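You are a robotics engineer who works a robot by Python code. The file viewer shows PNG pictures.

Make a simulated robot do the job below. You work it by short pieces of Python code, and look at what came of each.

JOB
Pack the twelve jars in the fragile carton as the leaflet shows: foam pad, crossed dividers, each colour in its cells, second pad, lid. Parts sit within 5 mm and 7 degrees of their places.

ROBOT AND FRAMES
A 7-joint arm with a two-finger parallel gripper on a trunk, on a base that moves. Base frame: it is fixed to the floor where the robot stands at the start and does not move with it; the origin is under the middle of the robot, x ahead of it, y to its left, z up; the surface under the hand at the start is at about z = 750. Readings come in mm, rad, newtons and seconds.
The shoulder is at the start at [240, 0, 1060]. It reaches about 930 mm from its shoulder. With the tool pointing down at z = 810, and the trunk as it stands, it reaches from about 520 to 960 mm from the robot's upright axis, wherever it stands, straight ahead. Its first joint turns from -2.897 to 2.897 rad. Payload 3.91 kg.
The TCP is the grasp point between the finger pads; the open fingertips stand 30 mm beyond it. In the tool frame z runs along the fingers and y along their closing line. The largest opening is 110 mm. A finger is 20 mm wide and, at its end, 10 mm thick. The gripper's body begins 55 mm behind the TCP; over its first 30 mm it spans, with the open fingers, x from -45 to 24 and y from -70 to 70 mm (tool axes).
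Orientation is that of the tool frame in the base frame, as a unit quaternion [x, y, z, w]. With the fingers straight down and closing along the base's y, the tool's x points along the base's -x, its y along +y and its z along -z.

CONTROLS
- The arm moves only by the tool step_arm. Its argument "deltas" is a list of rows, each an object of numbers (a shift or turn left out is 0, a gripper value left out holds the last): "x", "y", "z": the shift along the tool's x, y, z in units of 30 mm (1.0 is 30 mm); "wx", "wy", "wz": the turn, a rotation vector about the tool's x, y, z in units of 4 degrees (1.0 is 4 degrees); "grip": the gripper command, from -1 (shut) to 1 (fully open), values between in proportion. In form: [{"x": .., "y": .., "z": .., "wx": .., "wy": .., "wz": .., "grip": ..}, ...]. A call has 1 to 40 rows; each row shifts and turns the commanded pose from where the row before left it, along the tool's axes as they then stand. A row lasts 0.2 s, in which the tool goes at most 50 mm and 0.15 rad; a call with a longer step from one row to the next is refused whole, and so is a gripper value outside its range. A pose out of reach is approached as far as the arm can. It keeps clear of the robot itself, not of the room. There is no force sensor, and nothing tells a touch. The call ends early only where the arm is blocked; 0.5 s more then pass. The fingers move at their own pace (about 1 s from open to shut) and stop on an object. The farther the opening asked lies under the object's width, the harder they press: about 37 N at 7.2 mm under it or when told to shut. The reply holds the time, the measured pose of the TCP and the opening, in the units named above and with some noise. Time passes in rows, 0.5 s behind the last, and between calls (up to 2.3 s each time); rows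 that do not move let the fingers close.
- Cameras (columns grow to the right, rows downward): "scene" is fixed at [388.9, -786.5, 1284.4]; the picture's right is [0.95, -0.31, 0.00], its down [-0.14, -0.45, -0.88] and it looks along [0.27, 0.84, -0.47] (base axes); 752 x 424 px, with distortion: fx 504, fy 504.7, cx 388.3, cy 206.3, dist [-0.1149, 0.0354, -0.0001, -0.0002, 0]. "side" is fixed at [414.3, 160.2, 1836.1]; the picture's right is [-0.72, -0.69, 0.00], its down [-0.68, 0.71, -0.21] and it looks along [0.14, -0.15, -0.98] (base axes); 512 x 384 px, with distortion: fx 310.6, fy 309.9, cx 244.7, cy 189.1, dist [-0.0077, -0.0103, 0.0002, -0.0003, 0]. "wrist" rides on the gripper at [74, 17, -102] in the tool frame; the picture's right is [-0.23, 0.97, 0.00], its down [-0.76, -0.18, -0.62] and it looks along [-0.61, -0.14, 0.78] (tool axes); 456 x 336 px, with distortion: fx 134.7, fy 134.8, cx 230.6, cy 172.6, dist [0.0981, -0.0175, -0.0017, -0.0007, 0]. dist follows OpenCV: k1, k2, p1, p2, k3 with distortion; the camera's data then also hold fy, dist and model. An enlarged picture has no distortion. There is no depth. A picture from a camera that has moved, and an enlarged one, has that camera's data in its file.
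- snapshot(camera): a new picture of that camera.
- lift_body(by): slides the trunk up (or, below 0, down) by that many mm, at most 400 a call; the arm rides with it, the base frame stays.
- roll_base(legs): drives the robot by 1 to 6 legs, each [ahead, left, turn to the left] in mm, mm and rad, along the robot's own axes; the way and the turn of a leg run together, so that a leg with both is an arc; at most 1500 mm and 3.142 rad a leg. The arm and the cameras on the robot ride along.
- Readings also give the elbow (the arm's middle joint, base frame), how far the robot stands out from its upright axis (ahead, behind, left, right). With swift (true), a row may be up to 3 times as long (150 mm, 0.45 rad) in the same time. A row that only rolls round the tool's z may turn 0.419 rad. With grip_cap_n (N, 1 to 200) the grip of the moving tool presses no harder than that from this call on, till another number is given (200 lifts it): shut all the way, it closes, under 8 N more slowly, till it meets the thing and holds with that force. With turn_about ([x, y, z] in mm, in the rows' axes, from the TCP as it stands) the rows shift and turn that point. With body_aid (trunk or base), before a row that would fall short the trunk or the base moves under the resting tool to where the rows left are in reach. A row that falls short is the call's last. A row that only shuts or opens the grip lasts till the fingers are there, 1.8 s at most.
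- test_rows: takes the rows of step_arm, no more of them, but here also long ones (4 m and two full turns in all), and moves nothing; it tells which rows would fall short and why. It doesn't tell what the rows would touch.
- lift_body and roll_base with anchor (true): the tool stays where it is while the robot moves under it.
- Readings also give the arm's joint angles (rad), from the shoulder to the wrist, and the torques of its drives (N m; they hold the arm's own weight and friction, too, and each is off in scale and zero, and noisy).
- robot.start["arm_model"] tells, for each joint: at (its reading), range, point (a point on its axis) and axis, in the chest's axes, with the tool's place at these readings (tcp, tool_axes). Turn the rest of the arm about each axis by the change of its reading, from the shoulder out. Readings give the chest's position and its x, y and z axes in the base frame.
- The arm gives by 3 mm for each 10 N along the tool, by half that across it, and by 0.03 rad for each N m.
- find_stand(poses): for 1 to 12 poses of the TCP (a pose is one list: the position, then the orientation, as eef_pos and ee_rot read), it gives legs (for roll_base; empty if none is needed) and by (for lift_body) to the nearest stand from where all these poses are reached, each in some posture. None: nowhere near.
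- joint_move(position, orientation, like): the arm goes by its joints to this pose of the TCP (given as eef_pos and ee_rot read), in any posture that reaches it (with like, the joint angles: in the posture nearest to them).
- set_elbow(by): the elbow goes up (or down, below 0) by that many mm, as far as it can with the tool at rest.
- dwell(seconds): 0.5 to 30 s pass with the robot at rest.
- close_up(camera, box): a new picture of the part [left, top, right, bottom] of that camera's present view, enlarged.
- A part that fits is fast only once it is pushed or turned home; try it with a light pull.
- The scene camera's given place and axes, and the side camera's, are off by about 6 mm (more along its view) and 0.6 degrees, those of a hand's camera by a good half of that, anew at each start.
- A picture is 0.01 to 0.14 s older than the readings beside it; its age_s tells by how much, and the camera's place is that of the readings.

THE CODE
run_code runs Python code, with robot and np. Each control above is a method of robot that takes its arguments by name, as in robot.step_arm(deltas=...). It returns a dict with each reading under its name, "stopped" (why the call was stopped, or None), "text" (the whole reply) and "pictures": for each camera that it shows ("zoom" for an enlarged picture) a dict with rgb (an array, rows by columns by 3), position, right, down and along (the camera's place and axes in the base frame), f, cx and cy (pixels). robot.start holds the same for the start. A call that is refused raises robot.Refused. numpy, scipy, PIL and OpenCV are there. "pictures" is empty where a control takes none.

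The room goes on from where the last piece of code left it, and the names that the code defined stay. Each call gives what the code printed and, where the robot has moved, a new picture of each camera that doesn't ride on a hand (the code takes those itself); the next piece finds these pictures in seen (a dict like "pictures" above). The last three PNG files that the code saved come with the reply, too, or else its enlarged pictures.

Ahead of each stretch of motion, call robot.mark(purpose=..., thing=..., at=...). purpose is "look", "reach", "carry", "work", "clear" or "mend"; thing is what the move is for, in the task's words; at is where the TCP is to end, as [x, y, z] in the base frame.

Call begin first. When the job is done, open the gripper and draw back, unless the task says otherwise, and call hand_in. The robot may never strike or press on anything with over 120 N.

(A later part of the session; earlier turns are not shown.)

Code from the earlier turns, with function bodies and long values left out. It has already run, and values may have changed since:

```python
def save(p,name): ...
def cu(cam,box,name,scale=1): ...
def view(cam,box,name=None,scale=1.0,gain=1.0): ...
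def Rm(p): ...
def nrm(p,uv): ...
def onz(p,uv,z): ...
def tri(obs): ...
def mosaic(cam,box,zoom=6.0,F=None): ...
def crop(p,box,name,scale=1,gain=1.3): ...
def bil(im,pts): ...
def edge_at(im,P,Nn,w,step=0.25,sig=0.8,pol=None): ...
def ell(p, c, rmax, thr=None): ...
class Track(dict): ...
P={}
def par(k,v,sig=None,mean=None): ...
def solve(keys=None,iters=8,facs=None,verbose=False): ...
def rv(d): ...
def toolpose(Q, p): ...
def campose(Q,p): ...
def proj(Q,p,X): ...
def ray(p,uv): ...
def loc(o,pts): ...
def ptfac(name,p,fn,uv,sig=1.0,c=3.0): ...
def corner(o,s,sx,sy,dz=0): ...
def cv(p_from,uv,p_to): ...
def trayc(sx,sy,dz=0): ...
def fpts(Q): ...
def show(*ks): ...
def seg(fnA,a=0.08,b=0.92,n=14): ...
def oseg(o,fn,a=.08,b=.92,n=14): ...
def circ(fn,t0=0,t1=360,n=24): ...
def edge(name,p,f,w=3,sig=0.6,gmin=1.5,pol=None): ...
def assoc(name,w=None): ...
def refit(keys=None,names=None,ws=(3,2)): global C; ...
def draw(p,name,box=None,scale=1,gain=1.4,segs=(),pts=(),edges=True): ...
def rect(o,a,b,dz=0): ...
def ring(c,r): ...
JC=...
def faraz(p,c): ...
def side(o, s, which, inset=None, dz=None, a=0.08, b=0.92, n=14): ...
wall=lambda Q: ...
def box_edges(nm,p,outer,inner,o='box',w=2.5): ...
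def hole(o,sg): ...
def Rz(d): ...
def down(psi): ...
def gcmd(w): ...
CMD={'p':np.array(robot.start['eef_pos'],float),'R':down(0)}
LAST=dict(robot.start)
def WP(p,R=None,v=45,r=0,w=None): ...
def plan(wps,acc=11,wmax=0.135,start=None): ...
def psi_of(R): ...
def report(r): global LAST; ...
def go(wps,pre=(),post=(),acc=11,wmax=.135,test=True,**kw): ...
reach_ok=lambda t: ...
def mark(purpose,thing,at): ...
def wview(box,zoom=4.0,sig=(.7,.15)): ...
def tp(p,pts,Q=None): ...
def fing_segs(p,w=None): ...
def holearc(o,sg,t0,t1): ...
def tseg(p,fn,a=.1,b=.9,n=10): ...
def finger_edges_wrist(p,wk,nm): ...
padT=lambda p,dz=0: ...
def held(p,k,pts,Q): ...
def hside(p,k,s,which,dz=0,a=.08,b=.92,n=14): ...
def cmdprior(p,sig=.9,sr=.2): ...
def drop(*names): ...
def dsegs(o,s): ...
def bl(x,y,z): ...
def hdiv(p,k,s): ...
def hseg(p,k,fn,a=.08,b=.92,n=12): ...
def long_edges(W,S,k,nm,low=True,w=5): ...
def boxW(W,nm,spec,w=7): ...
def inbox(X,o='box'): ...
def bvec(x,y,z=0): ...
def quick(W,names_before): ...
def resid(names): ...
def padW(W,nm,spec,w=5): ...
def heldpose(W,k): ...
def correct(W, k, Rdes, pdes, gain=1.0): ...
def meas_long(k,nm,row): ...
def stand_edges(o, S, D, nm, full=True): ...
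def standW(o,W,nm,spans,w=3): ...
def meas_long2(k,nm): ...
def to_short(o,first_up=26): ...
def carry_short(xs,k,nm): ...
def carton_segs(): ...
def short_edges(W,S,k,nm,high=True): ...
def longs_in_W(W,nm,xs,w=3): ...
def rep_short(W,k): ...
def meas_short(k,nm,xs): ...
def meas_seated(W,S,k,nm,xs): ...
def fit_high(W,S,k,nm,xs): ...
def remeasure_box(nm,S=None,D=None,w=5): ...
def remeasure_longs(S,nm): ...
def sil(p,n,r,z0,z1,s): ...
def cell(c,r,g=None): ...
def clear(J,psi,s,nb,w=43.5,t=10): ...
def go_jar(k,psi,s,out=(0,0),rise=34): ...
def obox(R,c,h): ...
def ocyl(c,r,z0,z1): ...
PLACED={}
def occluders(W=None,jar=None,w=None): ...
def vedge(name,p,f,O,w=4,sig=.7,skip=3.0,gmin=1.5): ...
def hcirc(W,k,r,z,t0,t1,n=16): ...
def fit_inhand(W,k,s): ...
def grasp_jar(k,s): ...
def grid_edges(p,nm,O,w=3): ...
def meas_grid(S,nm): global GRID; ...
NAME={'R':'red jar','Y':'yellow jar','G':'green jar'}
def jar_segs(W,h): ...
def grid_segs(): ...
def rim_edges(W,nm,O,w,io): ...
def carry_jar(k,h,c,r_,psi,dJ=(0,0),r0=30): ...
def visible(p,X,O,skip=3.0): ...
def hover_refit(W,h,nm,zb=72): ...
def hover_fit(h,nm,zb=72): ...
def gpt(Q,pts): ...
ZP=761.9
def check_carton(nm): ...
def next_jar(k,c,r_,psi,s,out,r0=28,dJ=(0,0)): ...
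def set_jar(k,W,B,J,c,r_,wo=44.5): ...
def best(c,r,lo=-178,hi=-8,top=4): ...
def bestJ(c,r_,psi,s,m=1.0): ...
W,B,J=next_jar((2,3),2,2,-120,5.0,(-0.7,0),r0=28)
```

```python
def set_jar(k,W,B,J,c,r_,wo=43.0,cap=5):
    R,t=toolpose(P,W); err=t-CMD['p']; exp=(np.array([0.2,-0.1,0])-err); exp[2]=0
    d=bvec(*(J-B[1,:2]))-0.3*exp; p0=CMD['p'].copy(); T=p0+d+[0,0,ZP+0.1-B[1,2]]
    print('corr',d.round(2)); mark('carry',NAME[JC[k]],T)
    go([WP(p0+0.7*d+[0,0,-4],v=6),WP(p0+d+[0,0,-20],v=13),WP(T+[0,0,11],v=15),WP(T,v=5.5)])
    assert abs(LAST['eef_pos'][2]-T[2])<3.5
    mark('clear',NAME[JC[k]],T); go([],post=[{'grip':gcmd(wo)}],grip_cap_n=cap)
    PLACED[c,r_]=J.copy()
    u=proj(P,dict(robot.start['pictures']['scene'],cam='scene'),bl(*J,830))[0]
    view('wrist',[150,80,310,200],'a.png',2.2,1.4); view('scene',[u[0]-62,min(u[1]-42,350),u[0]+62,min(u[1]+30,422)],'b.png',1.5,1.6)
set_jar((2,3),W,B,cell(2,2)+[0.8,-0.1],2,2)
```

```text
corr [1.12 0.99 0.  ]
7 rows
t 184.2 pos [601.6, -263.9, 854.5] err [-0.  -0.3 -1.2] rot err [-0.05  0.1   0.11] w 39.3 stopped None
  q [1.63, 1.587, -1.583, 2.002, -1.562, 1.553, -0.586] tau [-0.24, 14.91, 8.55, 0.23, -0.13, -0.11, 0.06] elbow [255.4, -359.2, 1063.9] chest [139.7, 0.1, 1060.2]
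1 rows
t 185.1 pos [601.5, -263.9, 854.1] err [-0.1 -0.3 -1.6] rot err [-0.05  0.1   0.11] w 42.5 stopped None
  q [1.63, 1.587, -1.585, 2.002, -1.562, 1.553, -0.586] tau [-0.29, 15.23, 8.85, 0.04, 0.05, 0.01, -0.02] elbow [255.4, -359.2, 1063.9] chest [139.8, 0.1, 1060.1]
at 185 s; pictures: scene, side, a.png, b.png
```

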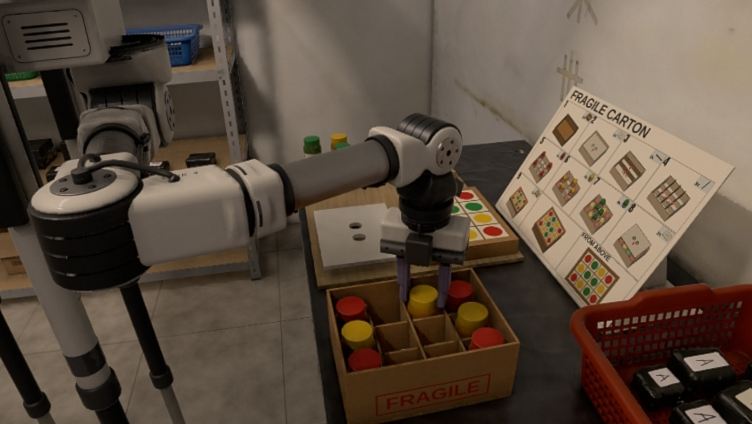

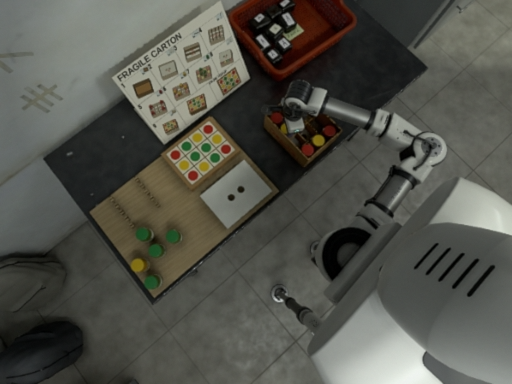

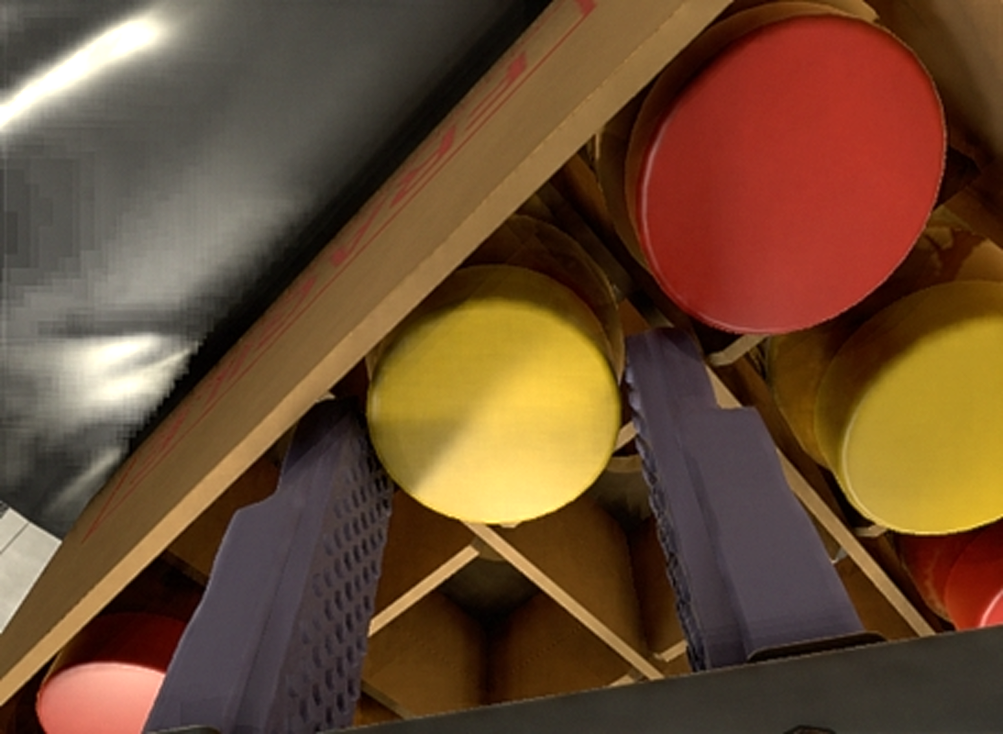

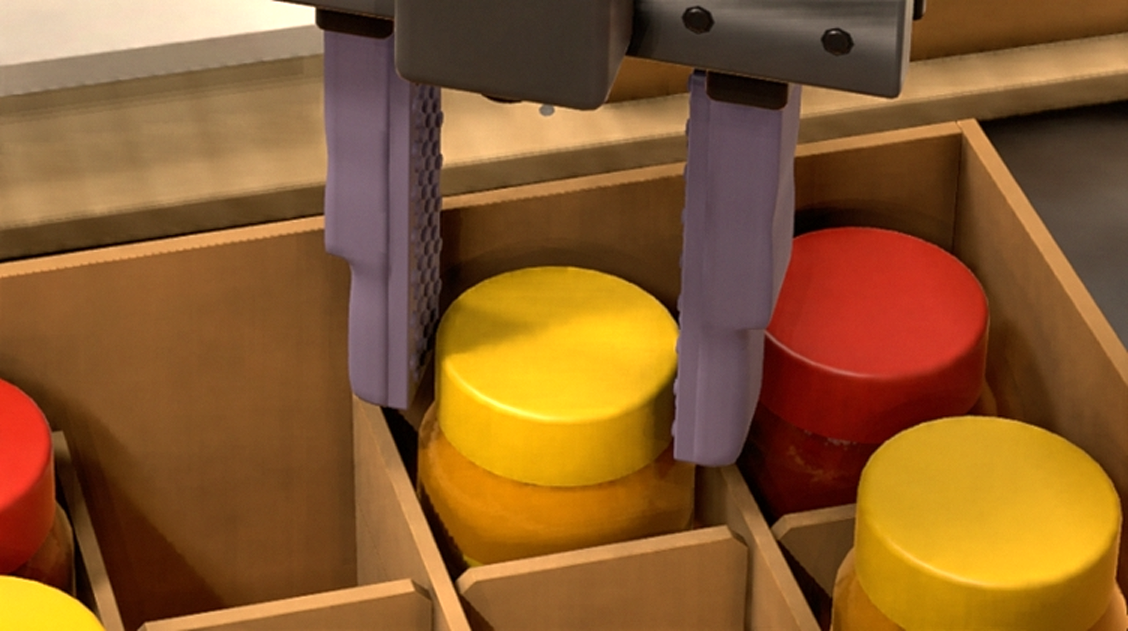

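```python
W,B,J=next_jar((1,3),1,0,-120,-5.0,(-0.3,-0.6),r0=28,dJ=(-0.5,0))
```

```text
24 rows
t 190.3 pos [640.8, 415.2, 852.3] err [-0.5 -0.8  0. ] rot err [-0.1  -0.05  0.11] w 52.4 stopped None
  q [-0.068, 1.688, -1.698, 1.485, -1.443, 1.457, 0.579] tau [0.04, 18.29, 8.64, -0.65, -0.16, -0.13, 0.01] elbow [597.2, 59.8, 1094.2] chest [140.9, -0.2, 1057.7]
box [ 573.37 -311.66  844.62   -5.08] moved [ 0. -0. -0. -0.]
grid [-1.03  0.11  0.09] 13
(3, 2) off [-1.1 -1.5] res 0.35 | (3, 0) off [-0.8 -0.4] res 0.37 | (0, 0) off [ 0.9 -0.2] res 0.13 | (0, 2) off [ 1.2 -0.8] res 0.09 | (0, 1) off [0.7 0.5] res 0.15 | (3, 1) off [ 0.2 -0. ] res 0.22 | (2, 2) off [0.6 0.3] res 0.07 | 
1 rows
t 191.7 pos [640.9, 415.1, 852.0] err [-0.4 -0.9 -0.3] rot err [-0.1  -0.05  0.11] w 39.6 stopped None
  q [-0.068, 1.688, -1.698, 1.485, -1.443, 1.456, 0.579] tau [-0.17, 18.23, 8.83, -1.14, -0.02, -0.09, 0.0] elbow [597.2, 59.8, 1094.2] chest [140.9, -0.2, 1057.7]
('h13', 'far') 20 0.02 0.14 | ('h13', 'near') 14 0.03 0.17 | 
in hand [-4.54  0.01 21.05]
28 rows
t 197.7 pos [544.6, -359.1, 907.1] err [ 1.6 -0.5 -1.3] rot err [-0.1  -0.05  0.11] w 39.6 stopped None
  q [1.824, 1.599, -1.454, 1.915, -1.506, 1.67, -0.862] tau [0.07, 15.53, 9.28, -0.04, -0.08, -0.1, 0.05] elbow [180.7, -356.7, 1074.5] chest [140.3, 0.2, 1059.5]
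('box', 'hv13', '+x', 'o') 10 -0.12 0.06 | ('box', 'hv13', '-x', 'o') 28 -0.33 0.44 | ('box', 'hv13', '+y', 'o') 15 0.43 0.4 | ('box', 'hv13', '-y', 'o') 20 0.33 0.07 | ('box', 'hv13', '+x', 'i') 10 -0.06 0.07 | ('box', 'hv13', '-x', 'i') 28 -0.54 0.04 | ('box', 'hv13', '+y', 'i') 16 0.76 0.31 | ('box', 'hv13', '-y', 'i') 20 0.33 0.05 | 
edges 312 median 0.31 track [ 1.3   0.43 -1.06] [-0.29  0.19 -0.09] in hand [-4.46 -0.   21.06]
top [-27.09 -52.87 886.26] bottom [-27.31 -53.25 814.26]
cell [-28.03 -53.24]
at 198 s; pictures: scene, side, c.png, a.png, b.png
```

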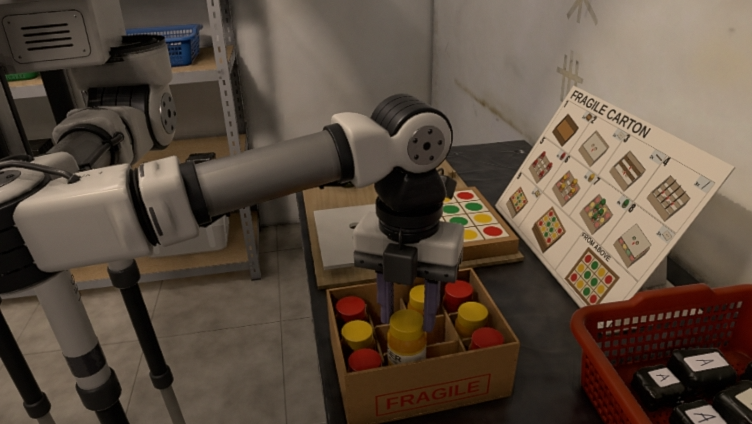

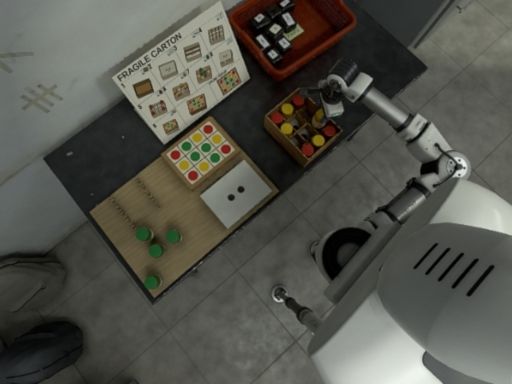

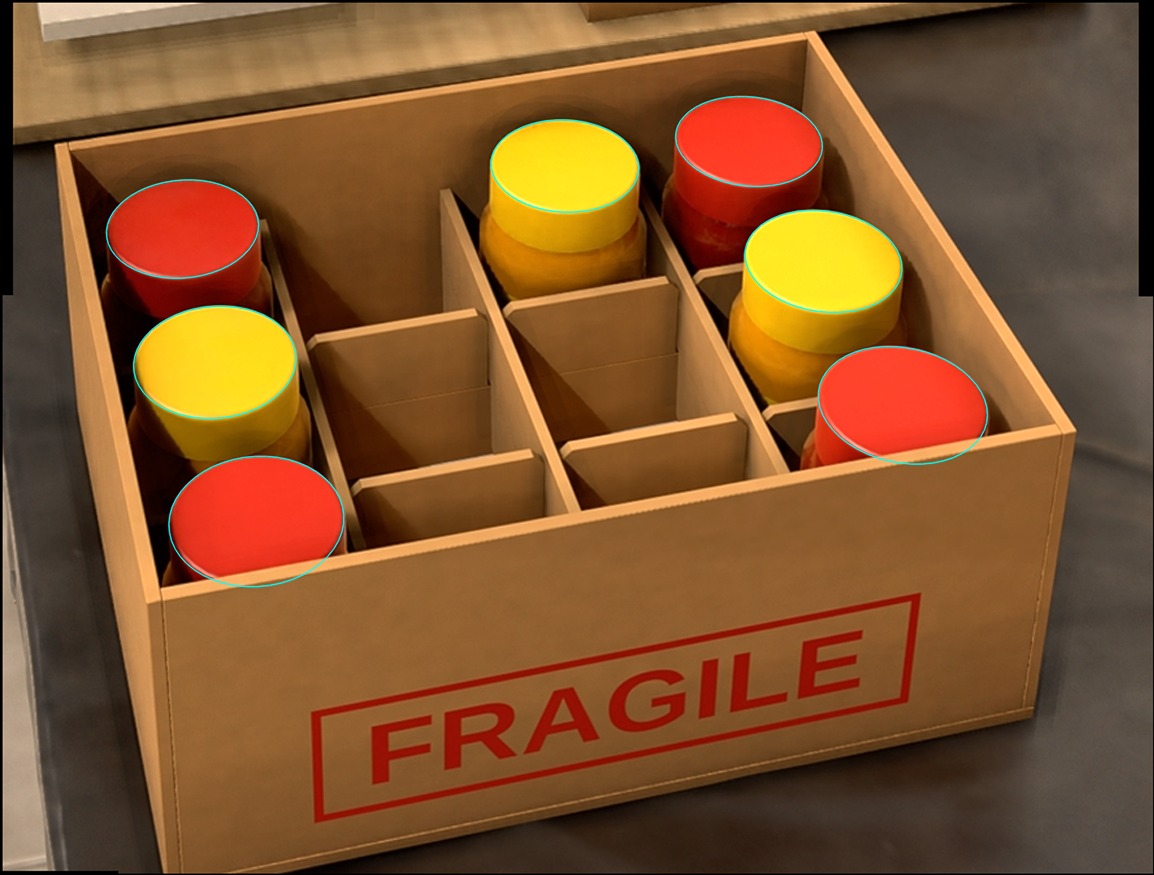

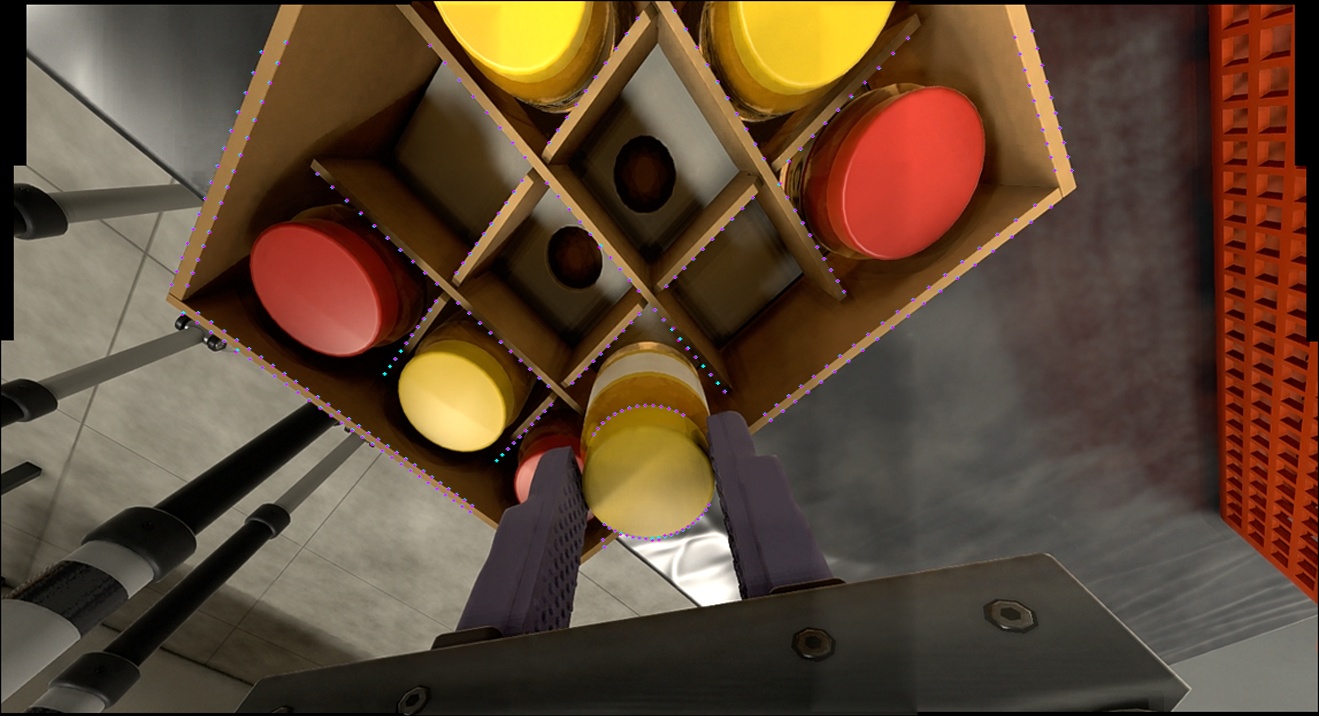

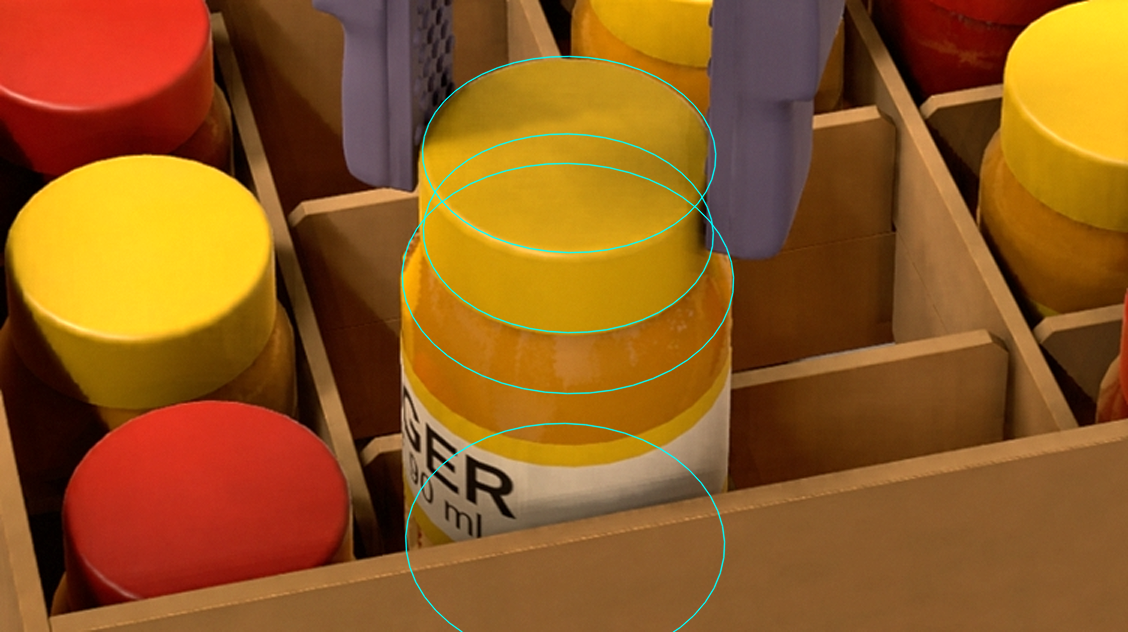

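```python
set_jar((1,3),W,B,J,1,0)
best(1,2,top=3); best(2,0,top=3)
```

```text
corr [-0.39  0.23  0.  ]
7 rows
t 199.4 pos [543.4, -356.6, 854.8] err [ 0.8  1.8 -1.3] rot err [-0.1  -0.05  0.11] w 39.6 stopped None
  q [1.831, 1.539, -1.548, 1.929, -1.595, 1.602, -0.864] tau [0.04, 15.52, 9.68, 0.42, -0.05, -0.08, 0.02] elbow [182.2, -355.6, 1049.3] chest [140.3, 0.2, 1059.5]
1 rows
t 200.2 pos [543.4, -356.6, 854.8] err [ 0.8  1.8 -1.3] rot err [-0.1  -0.05  0.11] w 42.6 stopped None
  q [1.831, 1.539, -1.548, 1.927, -1.595, 1.602, -0.864] tau [-0.14, 15.62, 9.12, 0.49, -0.08, -0.09, -0.01] elbow [182.2, -355.6, 1049.3] chest [140.2, 0.2, 1059.6]
(1, 2) psi -58 s 2.0 dJ (-0.7, 0) clear 1.1
(1, 2) psi -120 s 0.0 dJ (0.7, -0.7) clear 0.5
(1, 2) psi -136 s 7.0 dJ (0, -0.7) clear 0.3
(2, 0) psi -60 s -1.0 dJ (0.7, 0) clear 1.2
(2, 0) psi -120 s 0.0 dJ (-0.7, 0.7) clear 1.0
(2, 0) psi -90 s 0.0 dJ (0, 0) clear 0.3
at 200 s; pictures: scene, side, a.png, b.png
```

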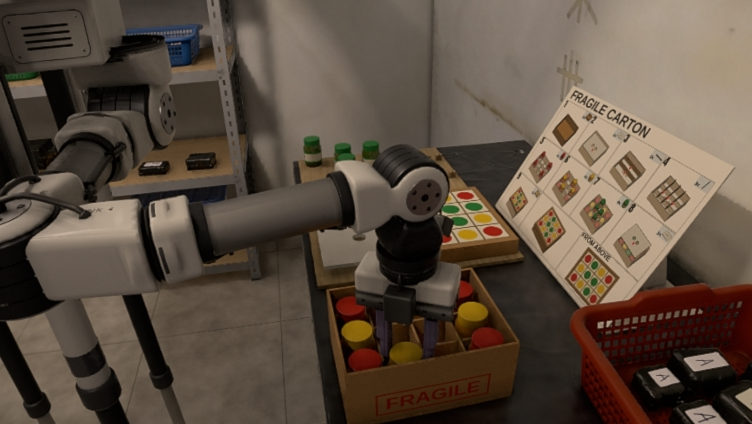

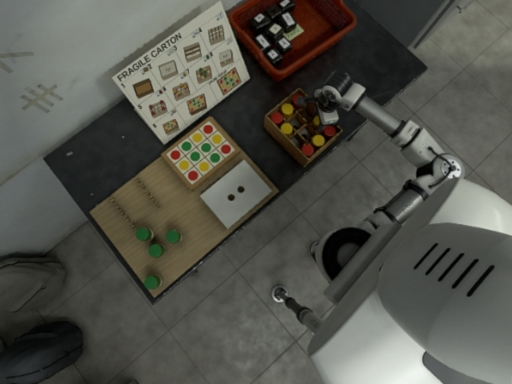

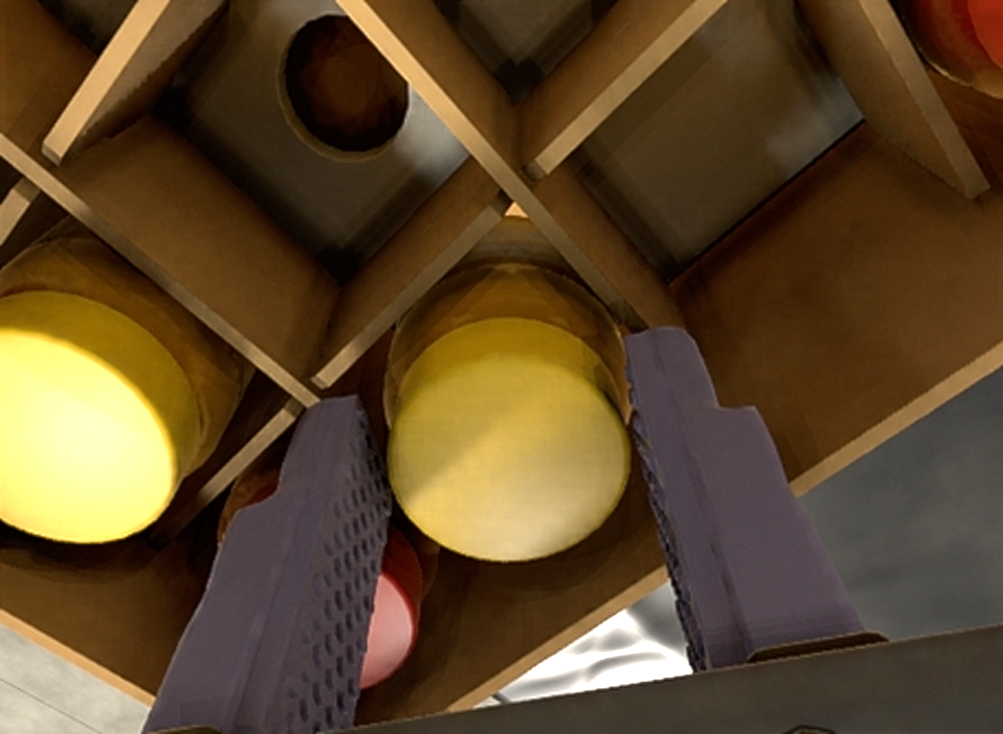

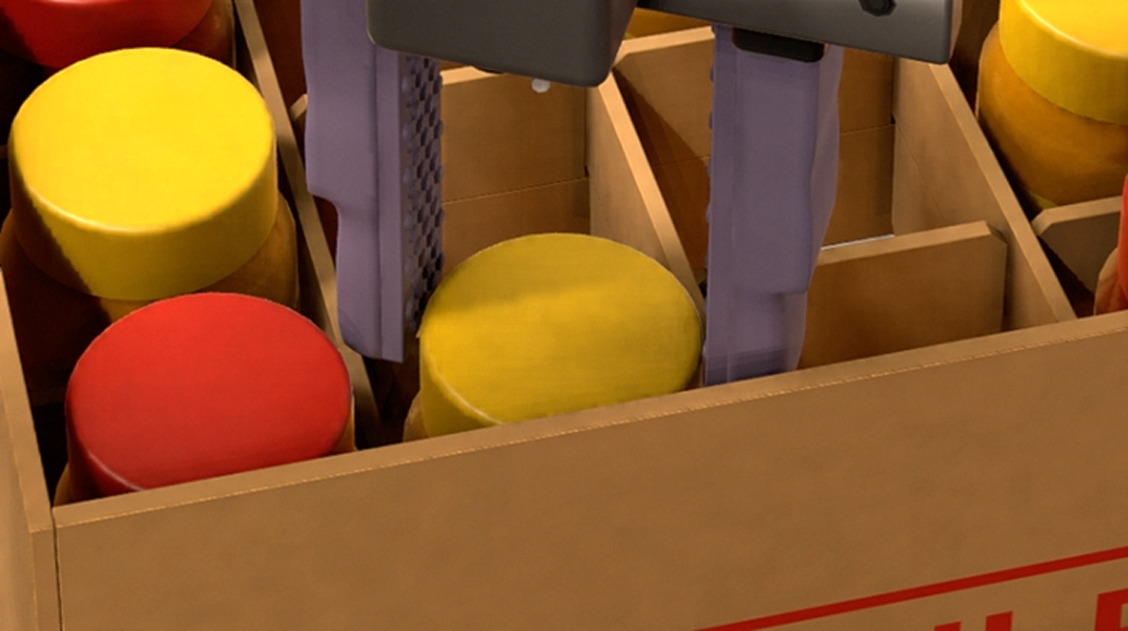

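```python
W,B,J=next_jar((1,1),2,0,-60,-1.3,(0.2,0.5),r0=60,dJ=(0.5,0))
```

```text
23 rows
t 205.2 pos [624.0, 273.9, 850.1] err [ 0.4  0.1 -2.2] rot err [-0.19  0.12 -0.1 ] w 52.6 stopped None
  q [0.337, 1.628, -1.623, 1.913, -1.531, 1.504, -0.429] tau [-0.47, 14.86, 8.54, -0.03, -0.11, -0.15, 0.04] elbow [589.9, -87.3, 1077.6] chest [140.2, 0.2, 1059.2]
box [ 573.36 -311.67  844.62   -5.09] moved [-0.   -0.02 -0.   -0.  ]
grid [-1.04  0.1   0.08] 12
(3, 2) off [-1.  -1.5] res 0.28 | (3, 0) off [-0.8 -0.4] res 0.39 | (0, 0) off [ 0.9 -0.2] res 0.14 | (0, 2) off [ 1.2 -0.8] res 0.1 | (0, 1) off [0.7 0.5] res 0.14 | (3, 1) off [0.2 0. ] res 0.21 | (2, 2) off [0.6 0.4] res 0.08 | (1, 0) off [-0.8 -0.4] res 0.2 | 
1 rows
t 206.4 pos [623.7, 274.1, 849.9] err [ 0.1  0.3 -2.4] rot err [-0.19  0.12 -0.1 ] w 39.5 stopped None
  q [0.337, 1.628, -1.623, 1.915, -1.532, 1.504, -0.429] tau [-0.17, 15.62, 8.78, -0.26, -0.07, -0.11, -0.02] elbow [592.6, -88.2, 1077.1] chest [140.2, 0.2, 1059.2]
('h11', 'far') 20 -0.04 0.1 | ('h11', 'near') 14 -0.17 0.31 | 
in hand [-0.69  0.   19.41]
Traceback (most recent call last):
  File "code73", line 2, in <module>
    W,B,J=next_jar((1,1),2,0,-60,-1.3,(0.2,0.5),r0=60,dJ=(0.5,0))
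          ~~~~~~~~^^^^^^^^^^^^^^^^^^^^^^^^^^^^^^^^^^^^^^^^^^^^^^^
  File "code60", line 6, in next_jar
    h,W=grasp_jar(k,s); assert abs(P[h][0]-s)<2.2 and abs(P[h][2]-22)<2.5
                               ^^^^^^^^^^^^^^^^^^^^^^^^^^^^^^^^^^^^^^^^^^
AssertionError
at 206 s; pictures: scene, side, c.png, a.png
```

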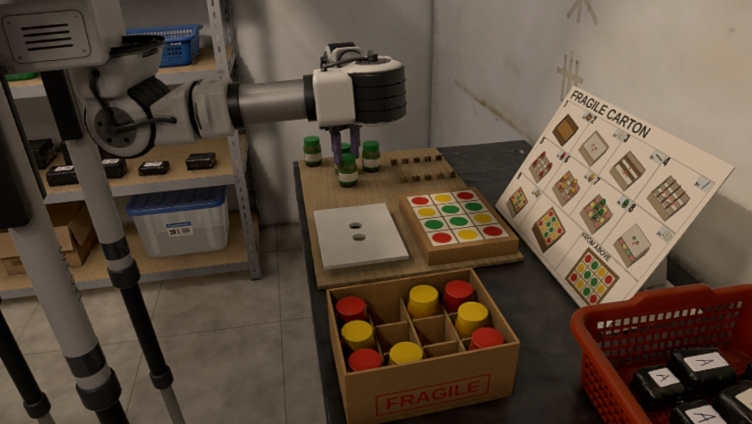

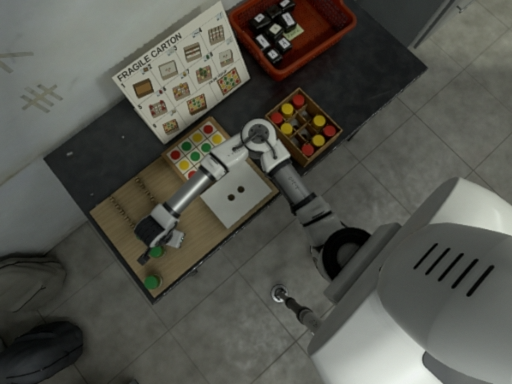

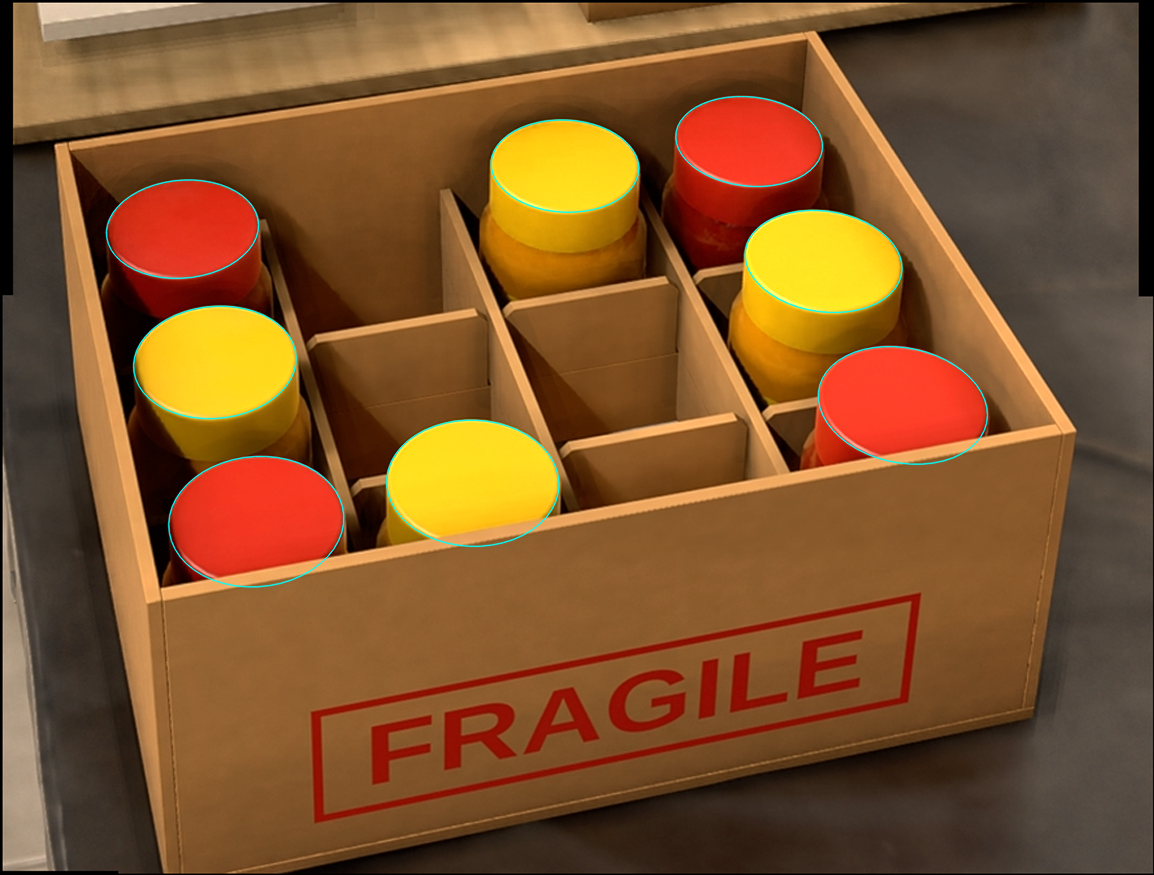

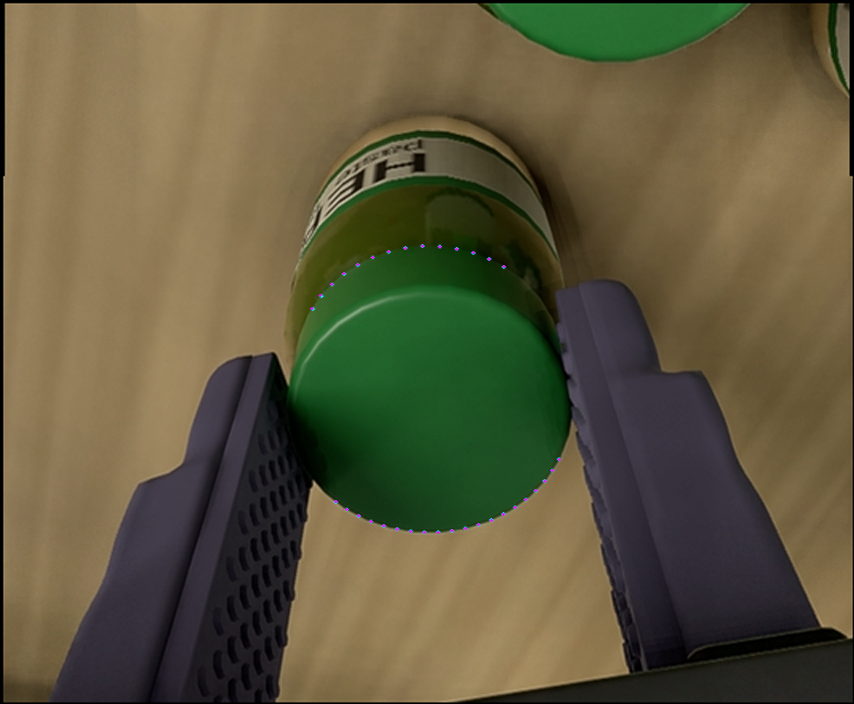

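```python
CMD['p']=CMD['p']+[0,0,-1.6]
W,B,J=carry_jar((1,1),'h11',2,0,-60,(0.5,0),60)
```

```text
24 rows
t 211.5 pos [592.7, -367.9, 905.3] err [-1.2 -1.4 -1.4] rot err [ 0.16  0.03 -0.16] w 39.5 stopped None
  q [1.689, 1.642, -1.497, 1.765, -1.485, 1.63, -1.923] tau [-0.02, 17.26, 9.74, -0.25, -0.09, -0.08, 0.04] elbow [231.2, -361.7, 1086.0] chest [140.0, 0.3, 1059.0]
('box', 'hv11', '+x', 'o') 35 -0.14 0.04 | ('box', 'hv11', '-x', 'o') 22 0.32 0.24 | ('box', 'hv11', '-y', 'o') 17 0.28 0.42 | ('box', 'hv11', '+x', 'i') 37 -0.28 0.1 | ('box', 'hv11', '-x', 'i') 22 -0.34 0.07 | ('box', 'hv11', '-y', 'i') 17 0.34 0.04 | 
edges 309 median 0.23 track [-0.36 -0.33 -0.76] [-0.12 -0.07 -0.21] in hand [-0.64 -0.02 19.15]
top [ 25.32 -53.75 886.8 ] bottom [ 25.41 -53.89 814.8 ]
cell [ 25.96 -53.25]
at 212 s; pictures: scene, side, a.png, b.png
```

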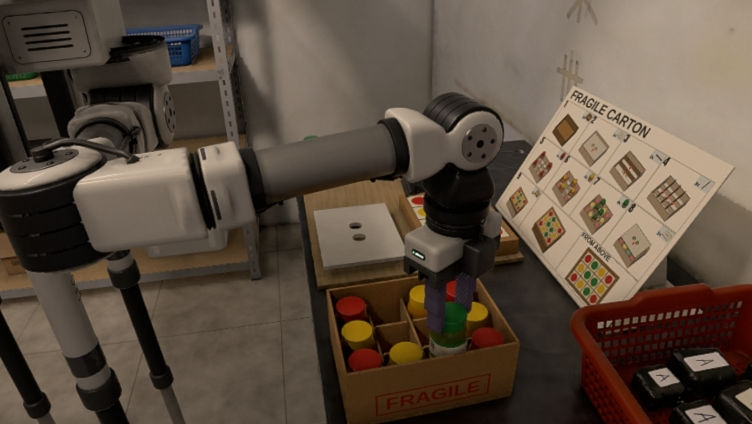

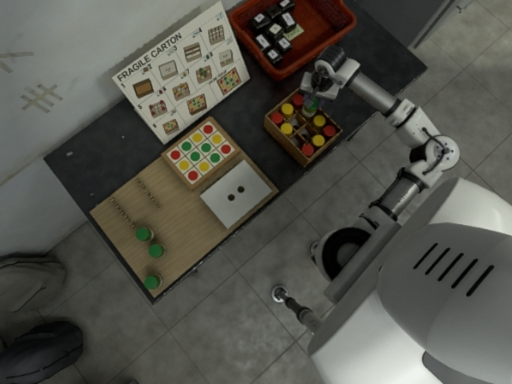

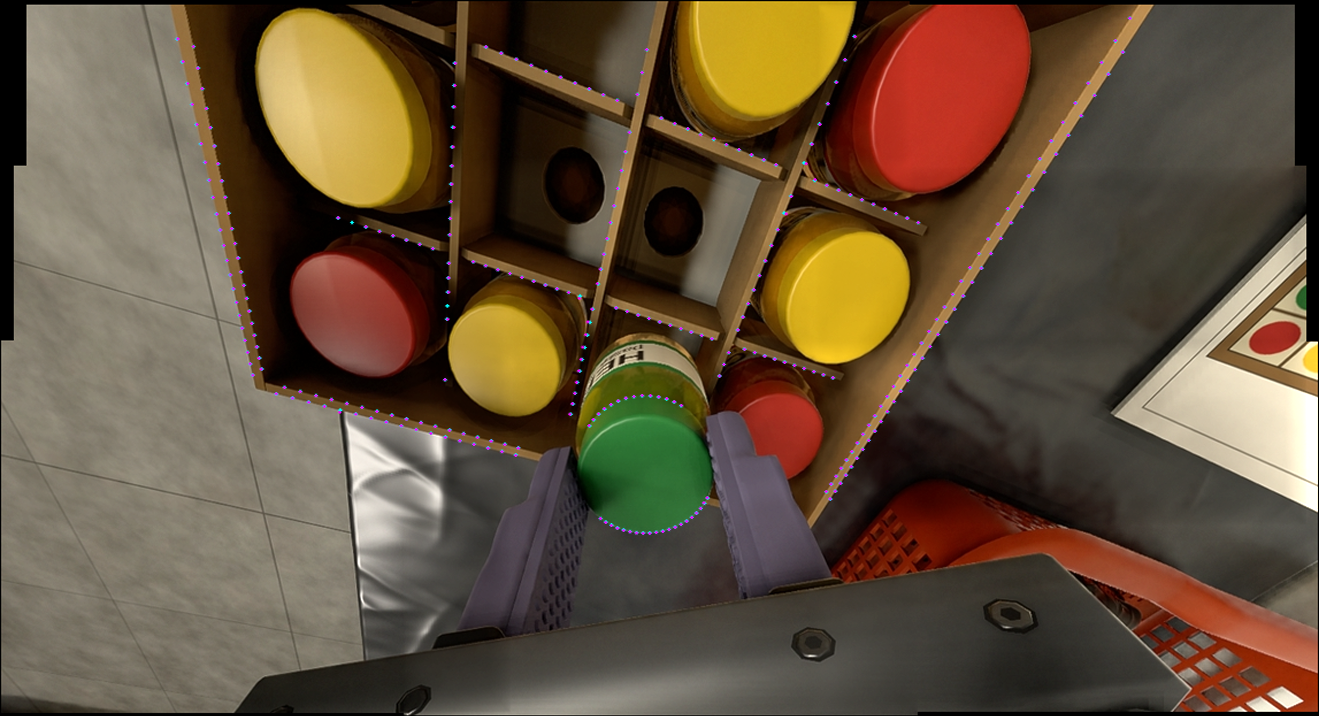

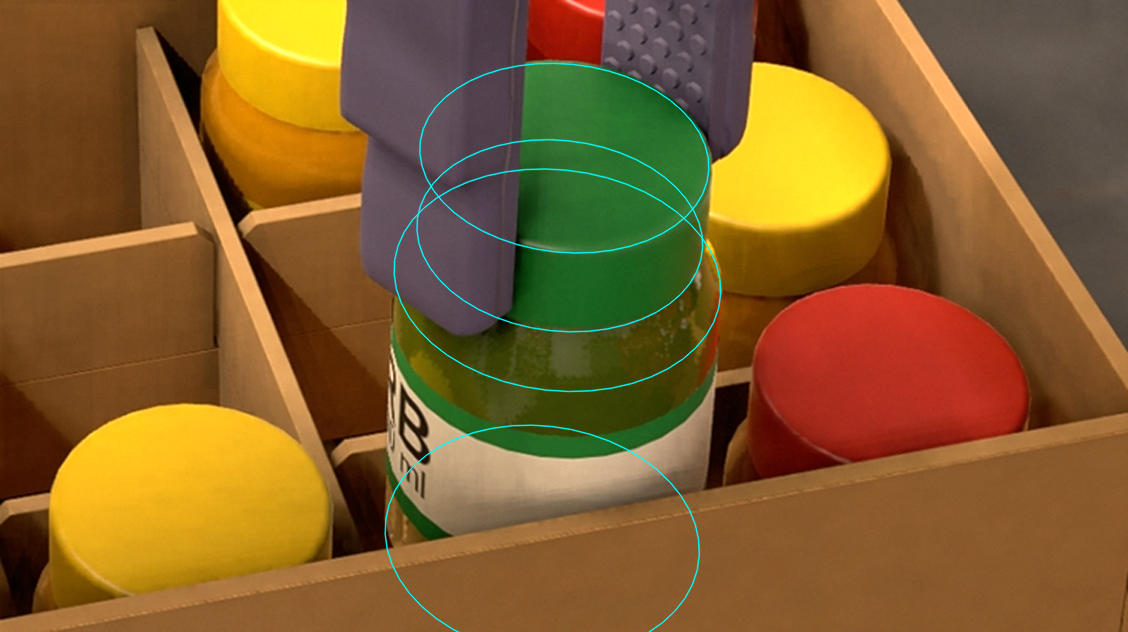

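```python
import inspect
set_jar((1,1),W,B,bestJ(2,0,-60,P['h11'][0]),2,0)
```

```text
dJ (np.float64(0.5), np.float64(0.5)) clear 0.92
corr [0.47 1.02 0.  ]
7 rows
t 213.3 pos [595.2, -365.1, 854.2] err [0.8 0.4 0.3] rot err [ 0.1  -0.06 -0.16] w 39.5 stopped None
  q [1.688, 1.58, -1.58, 1.775, -1.564, 1.562, -1.918] tau [-0.25, 16.73, 9.59, -0.11, -0.05, -0.09, -0.02] elbow [232.6, -361.1, 1061.5] chest [140.0, 0.3, 1059.0]
1 rows
t 214.1 pos [595.3, -365.1, 854.3] err [0.9 0.4 0.4] rot err [ 0.1  -0.06 -0.16] w 43.4 stopped None
  q [1.688, 1.58, -1.58, 1.773, -1.564, 1.56, -1.918] tau [-0.13, 16.79, 9.06, 0.16, -0.03, -0.04, 0.02] elbow [232.6, -361.1, 1061.5] chest [139.9, 0.4, 1059.1]
at 214 s; pictures: scene, side, a.png, b.png
```

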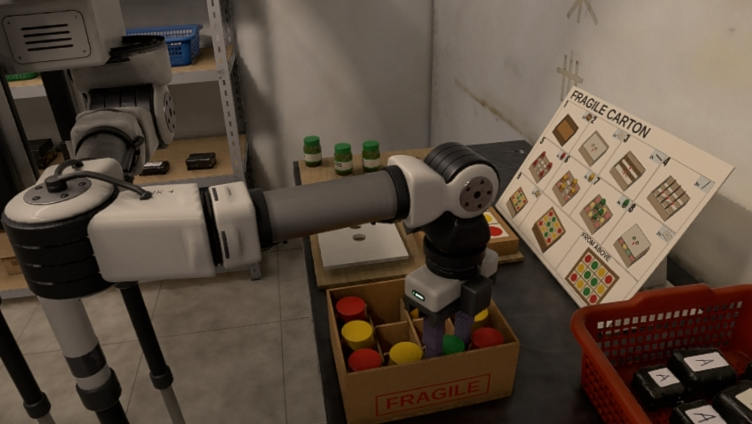

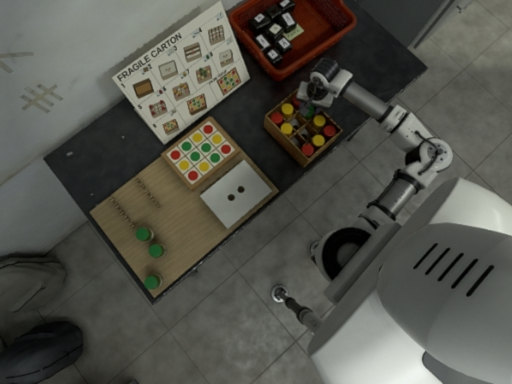

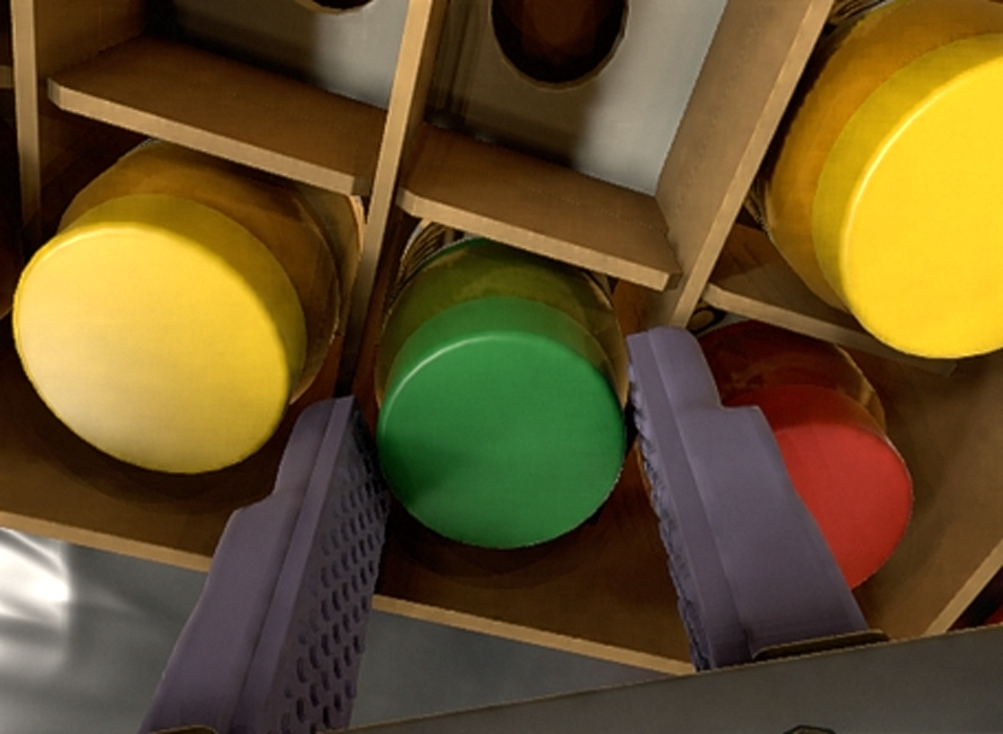

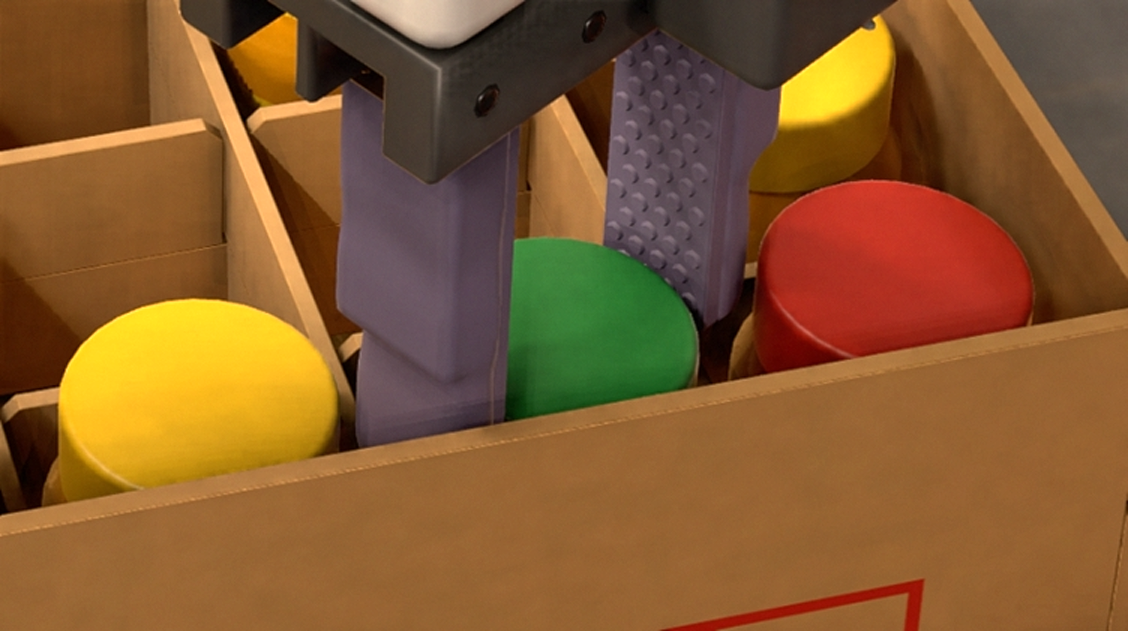

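```python
def next_jar(k,c,r_,psi,s,out,r0=28,dJ=(0,0)):
    mark('clear','jar',CMD['p']+[0,0,60])
    go_jar(k,psi,s,out); check_carton('c%d%d'%k)
    h,W=grasp_jar(k,s); assert abs(P[h][0]-s)<2.2 and abs(P[h][2]-21)<3.0
    return carry_jar(k,h,c,r_,psi,dJ,r0)
W,B,J=next_jar((1,2),1,2,-58,2.0,(0,0),r0=28,dJ=(-0.6,0))
```

```text
25 rows
t 219.4 pos [633.2, 339.7, 851.7] err [ 1.  -0.8 -0.6] rot err [ 0.26 -0.02  0.25] w 53.4 stopped None
  q [0.147, 1.693, -1.682, 1.735, -1.47, 1.44, -0.468] tau [0.29, 16.82, 9.13, -0.39, -0.1, -0.15, 0.03] elbow [599.4, -17.6, 1102.2] chest [140.0, -0.6, 1059.4]
box [ 573.36 -311.68  844.62   -5.08] moved [-0.   -0.01 -0.    0.  ]
grid [-1.06  0.09  0.06] 10
(3, 2) off [-1.  -1.5] res 0.35 | (3, 0) off [-0.8 -0.4] res 0.38 | (0, 0) off [ 0.9 -0.2] res 0.17 | (0, 2) off [ 1.2 -0.8] res 0.08 | (0, 1) off [0.7 0.5] res 0.15 | (3, 1) off [0.2 0. ] res 0.22 | (2, 2) off [0.7 0.4] res 0.09 | (1, 0) off [-0.7 -0.4] res 0.15 | (2, 0) off [ 0.8 -0.3] res 0.29 | 
1 rows
t 220.8 pos [633.0, 339.6, 851.8] err [ 0.8 -0.9 -0.5] rot err [ 0.26 -0.02  0.25] w 39.3 stopped None
  q [0.148, 1.693, -1.682, 1.737, -1.47, 1.44, -0.468] tau [-0.06, 16.94, 8.76, -0.82, -0.11, -0.13, 0.05] elbow [599.4, -17.6, 1102.2] chest [140.0, -0.6, 1059.4]
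('h12', 'far') 20 0.02 0.1 | ('h12', 'near') 14 0.0 0.24 | 
in hand [ 2.69  0.01 20.99]
24 rows
t 226.0 pos [551.5, -261.4, 907.4] err [ 0.5 -2.8 -0.9] rot err [ 0.26 -0.02  0.25] w 39.3 stopped None
  q [1.768, 1.634, -1.454, 2.135, -1.454, 1.634, -1.67] tau [0.09, 13.83, 8.78, -0.49, -0.02, -0.05, -0.02] elbow [202.5, -357.3, 1082.1] chest [139.0, 0.2, 1059.0]
('box', 'hv12', '+x', 'o') 11 0.13 0.05 | ('box', 'hv12', '-x', 'o') 40 0.08 0.26 | ('box', 'hv12', '+y', 'o') 40 0.12 0.13 | ('box', 'hv12', '+x', 'i') 12 0.01 0.07 | ('box', 'hv12', '-x', 'i') 40 -0.25 0.1 | ('box', 'hv12', '+y', 'i') 40 0.13 0.27 | 
edges 250 median 0.17 track [ 1.02 -1.46 -0.71] [-0.19 -0.14  0.05] in hand [ 2.59 -0.   20.85]
top [-27.19  51.69 886.72] bottom [-26.99  51.47 814.72]
cell [-28.16  53.34]
at 226 s; pictures: scene, side, c.png, a.png, b.png
```

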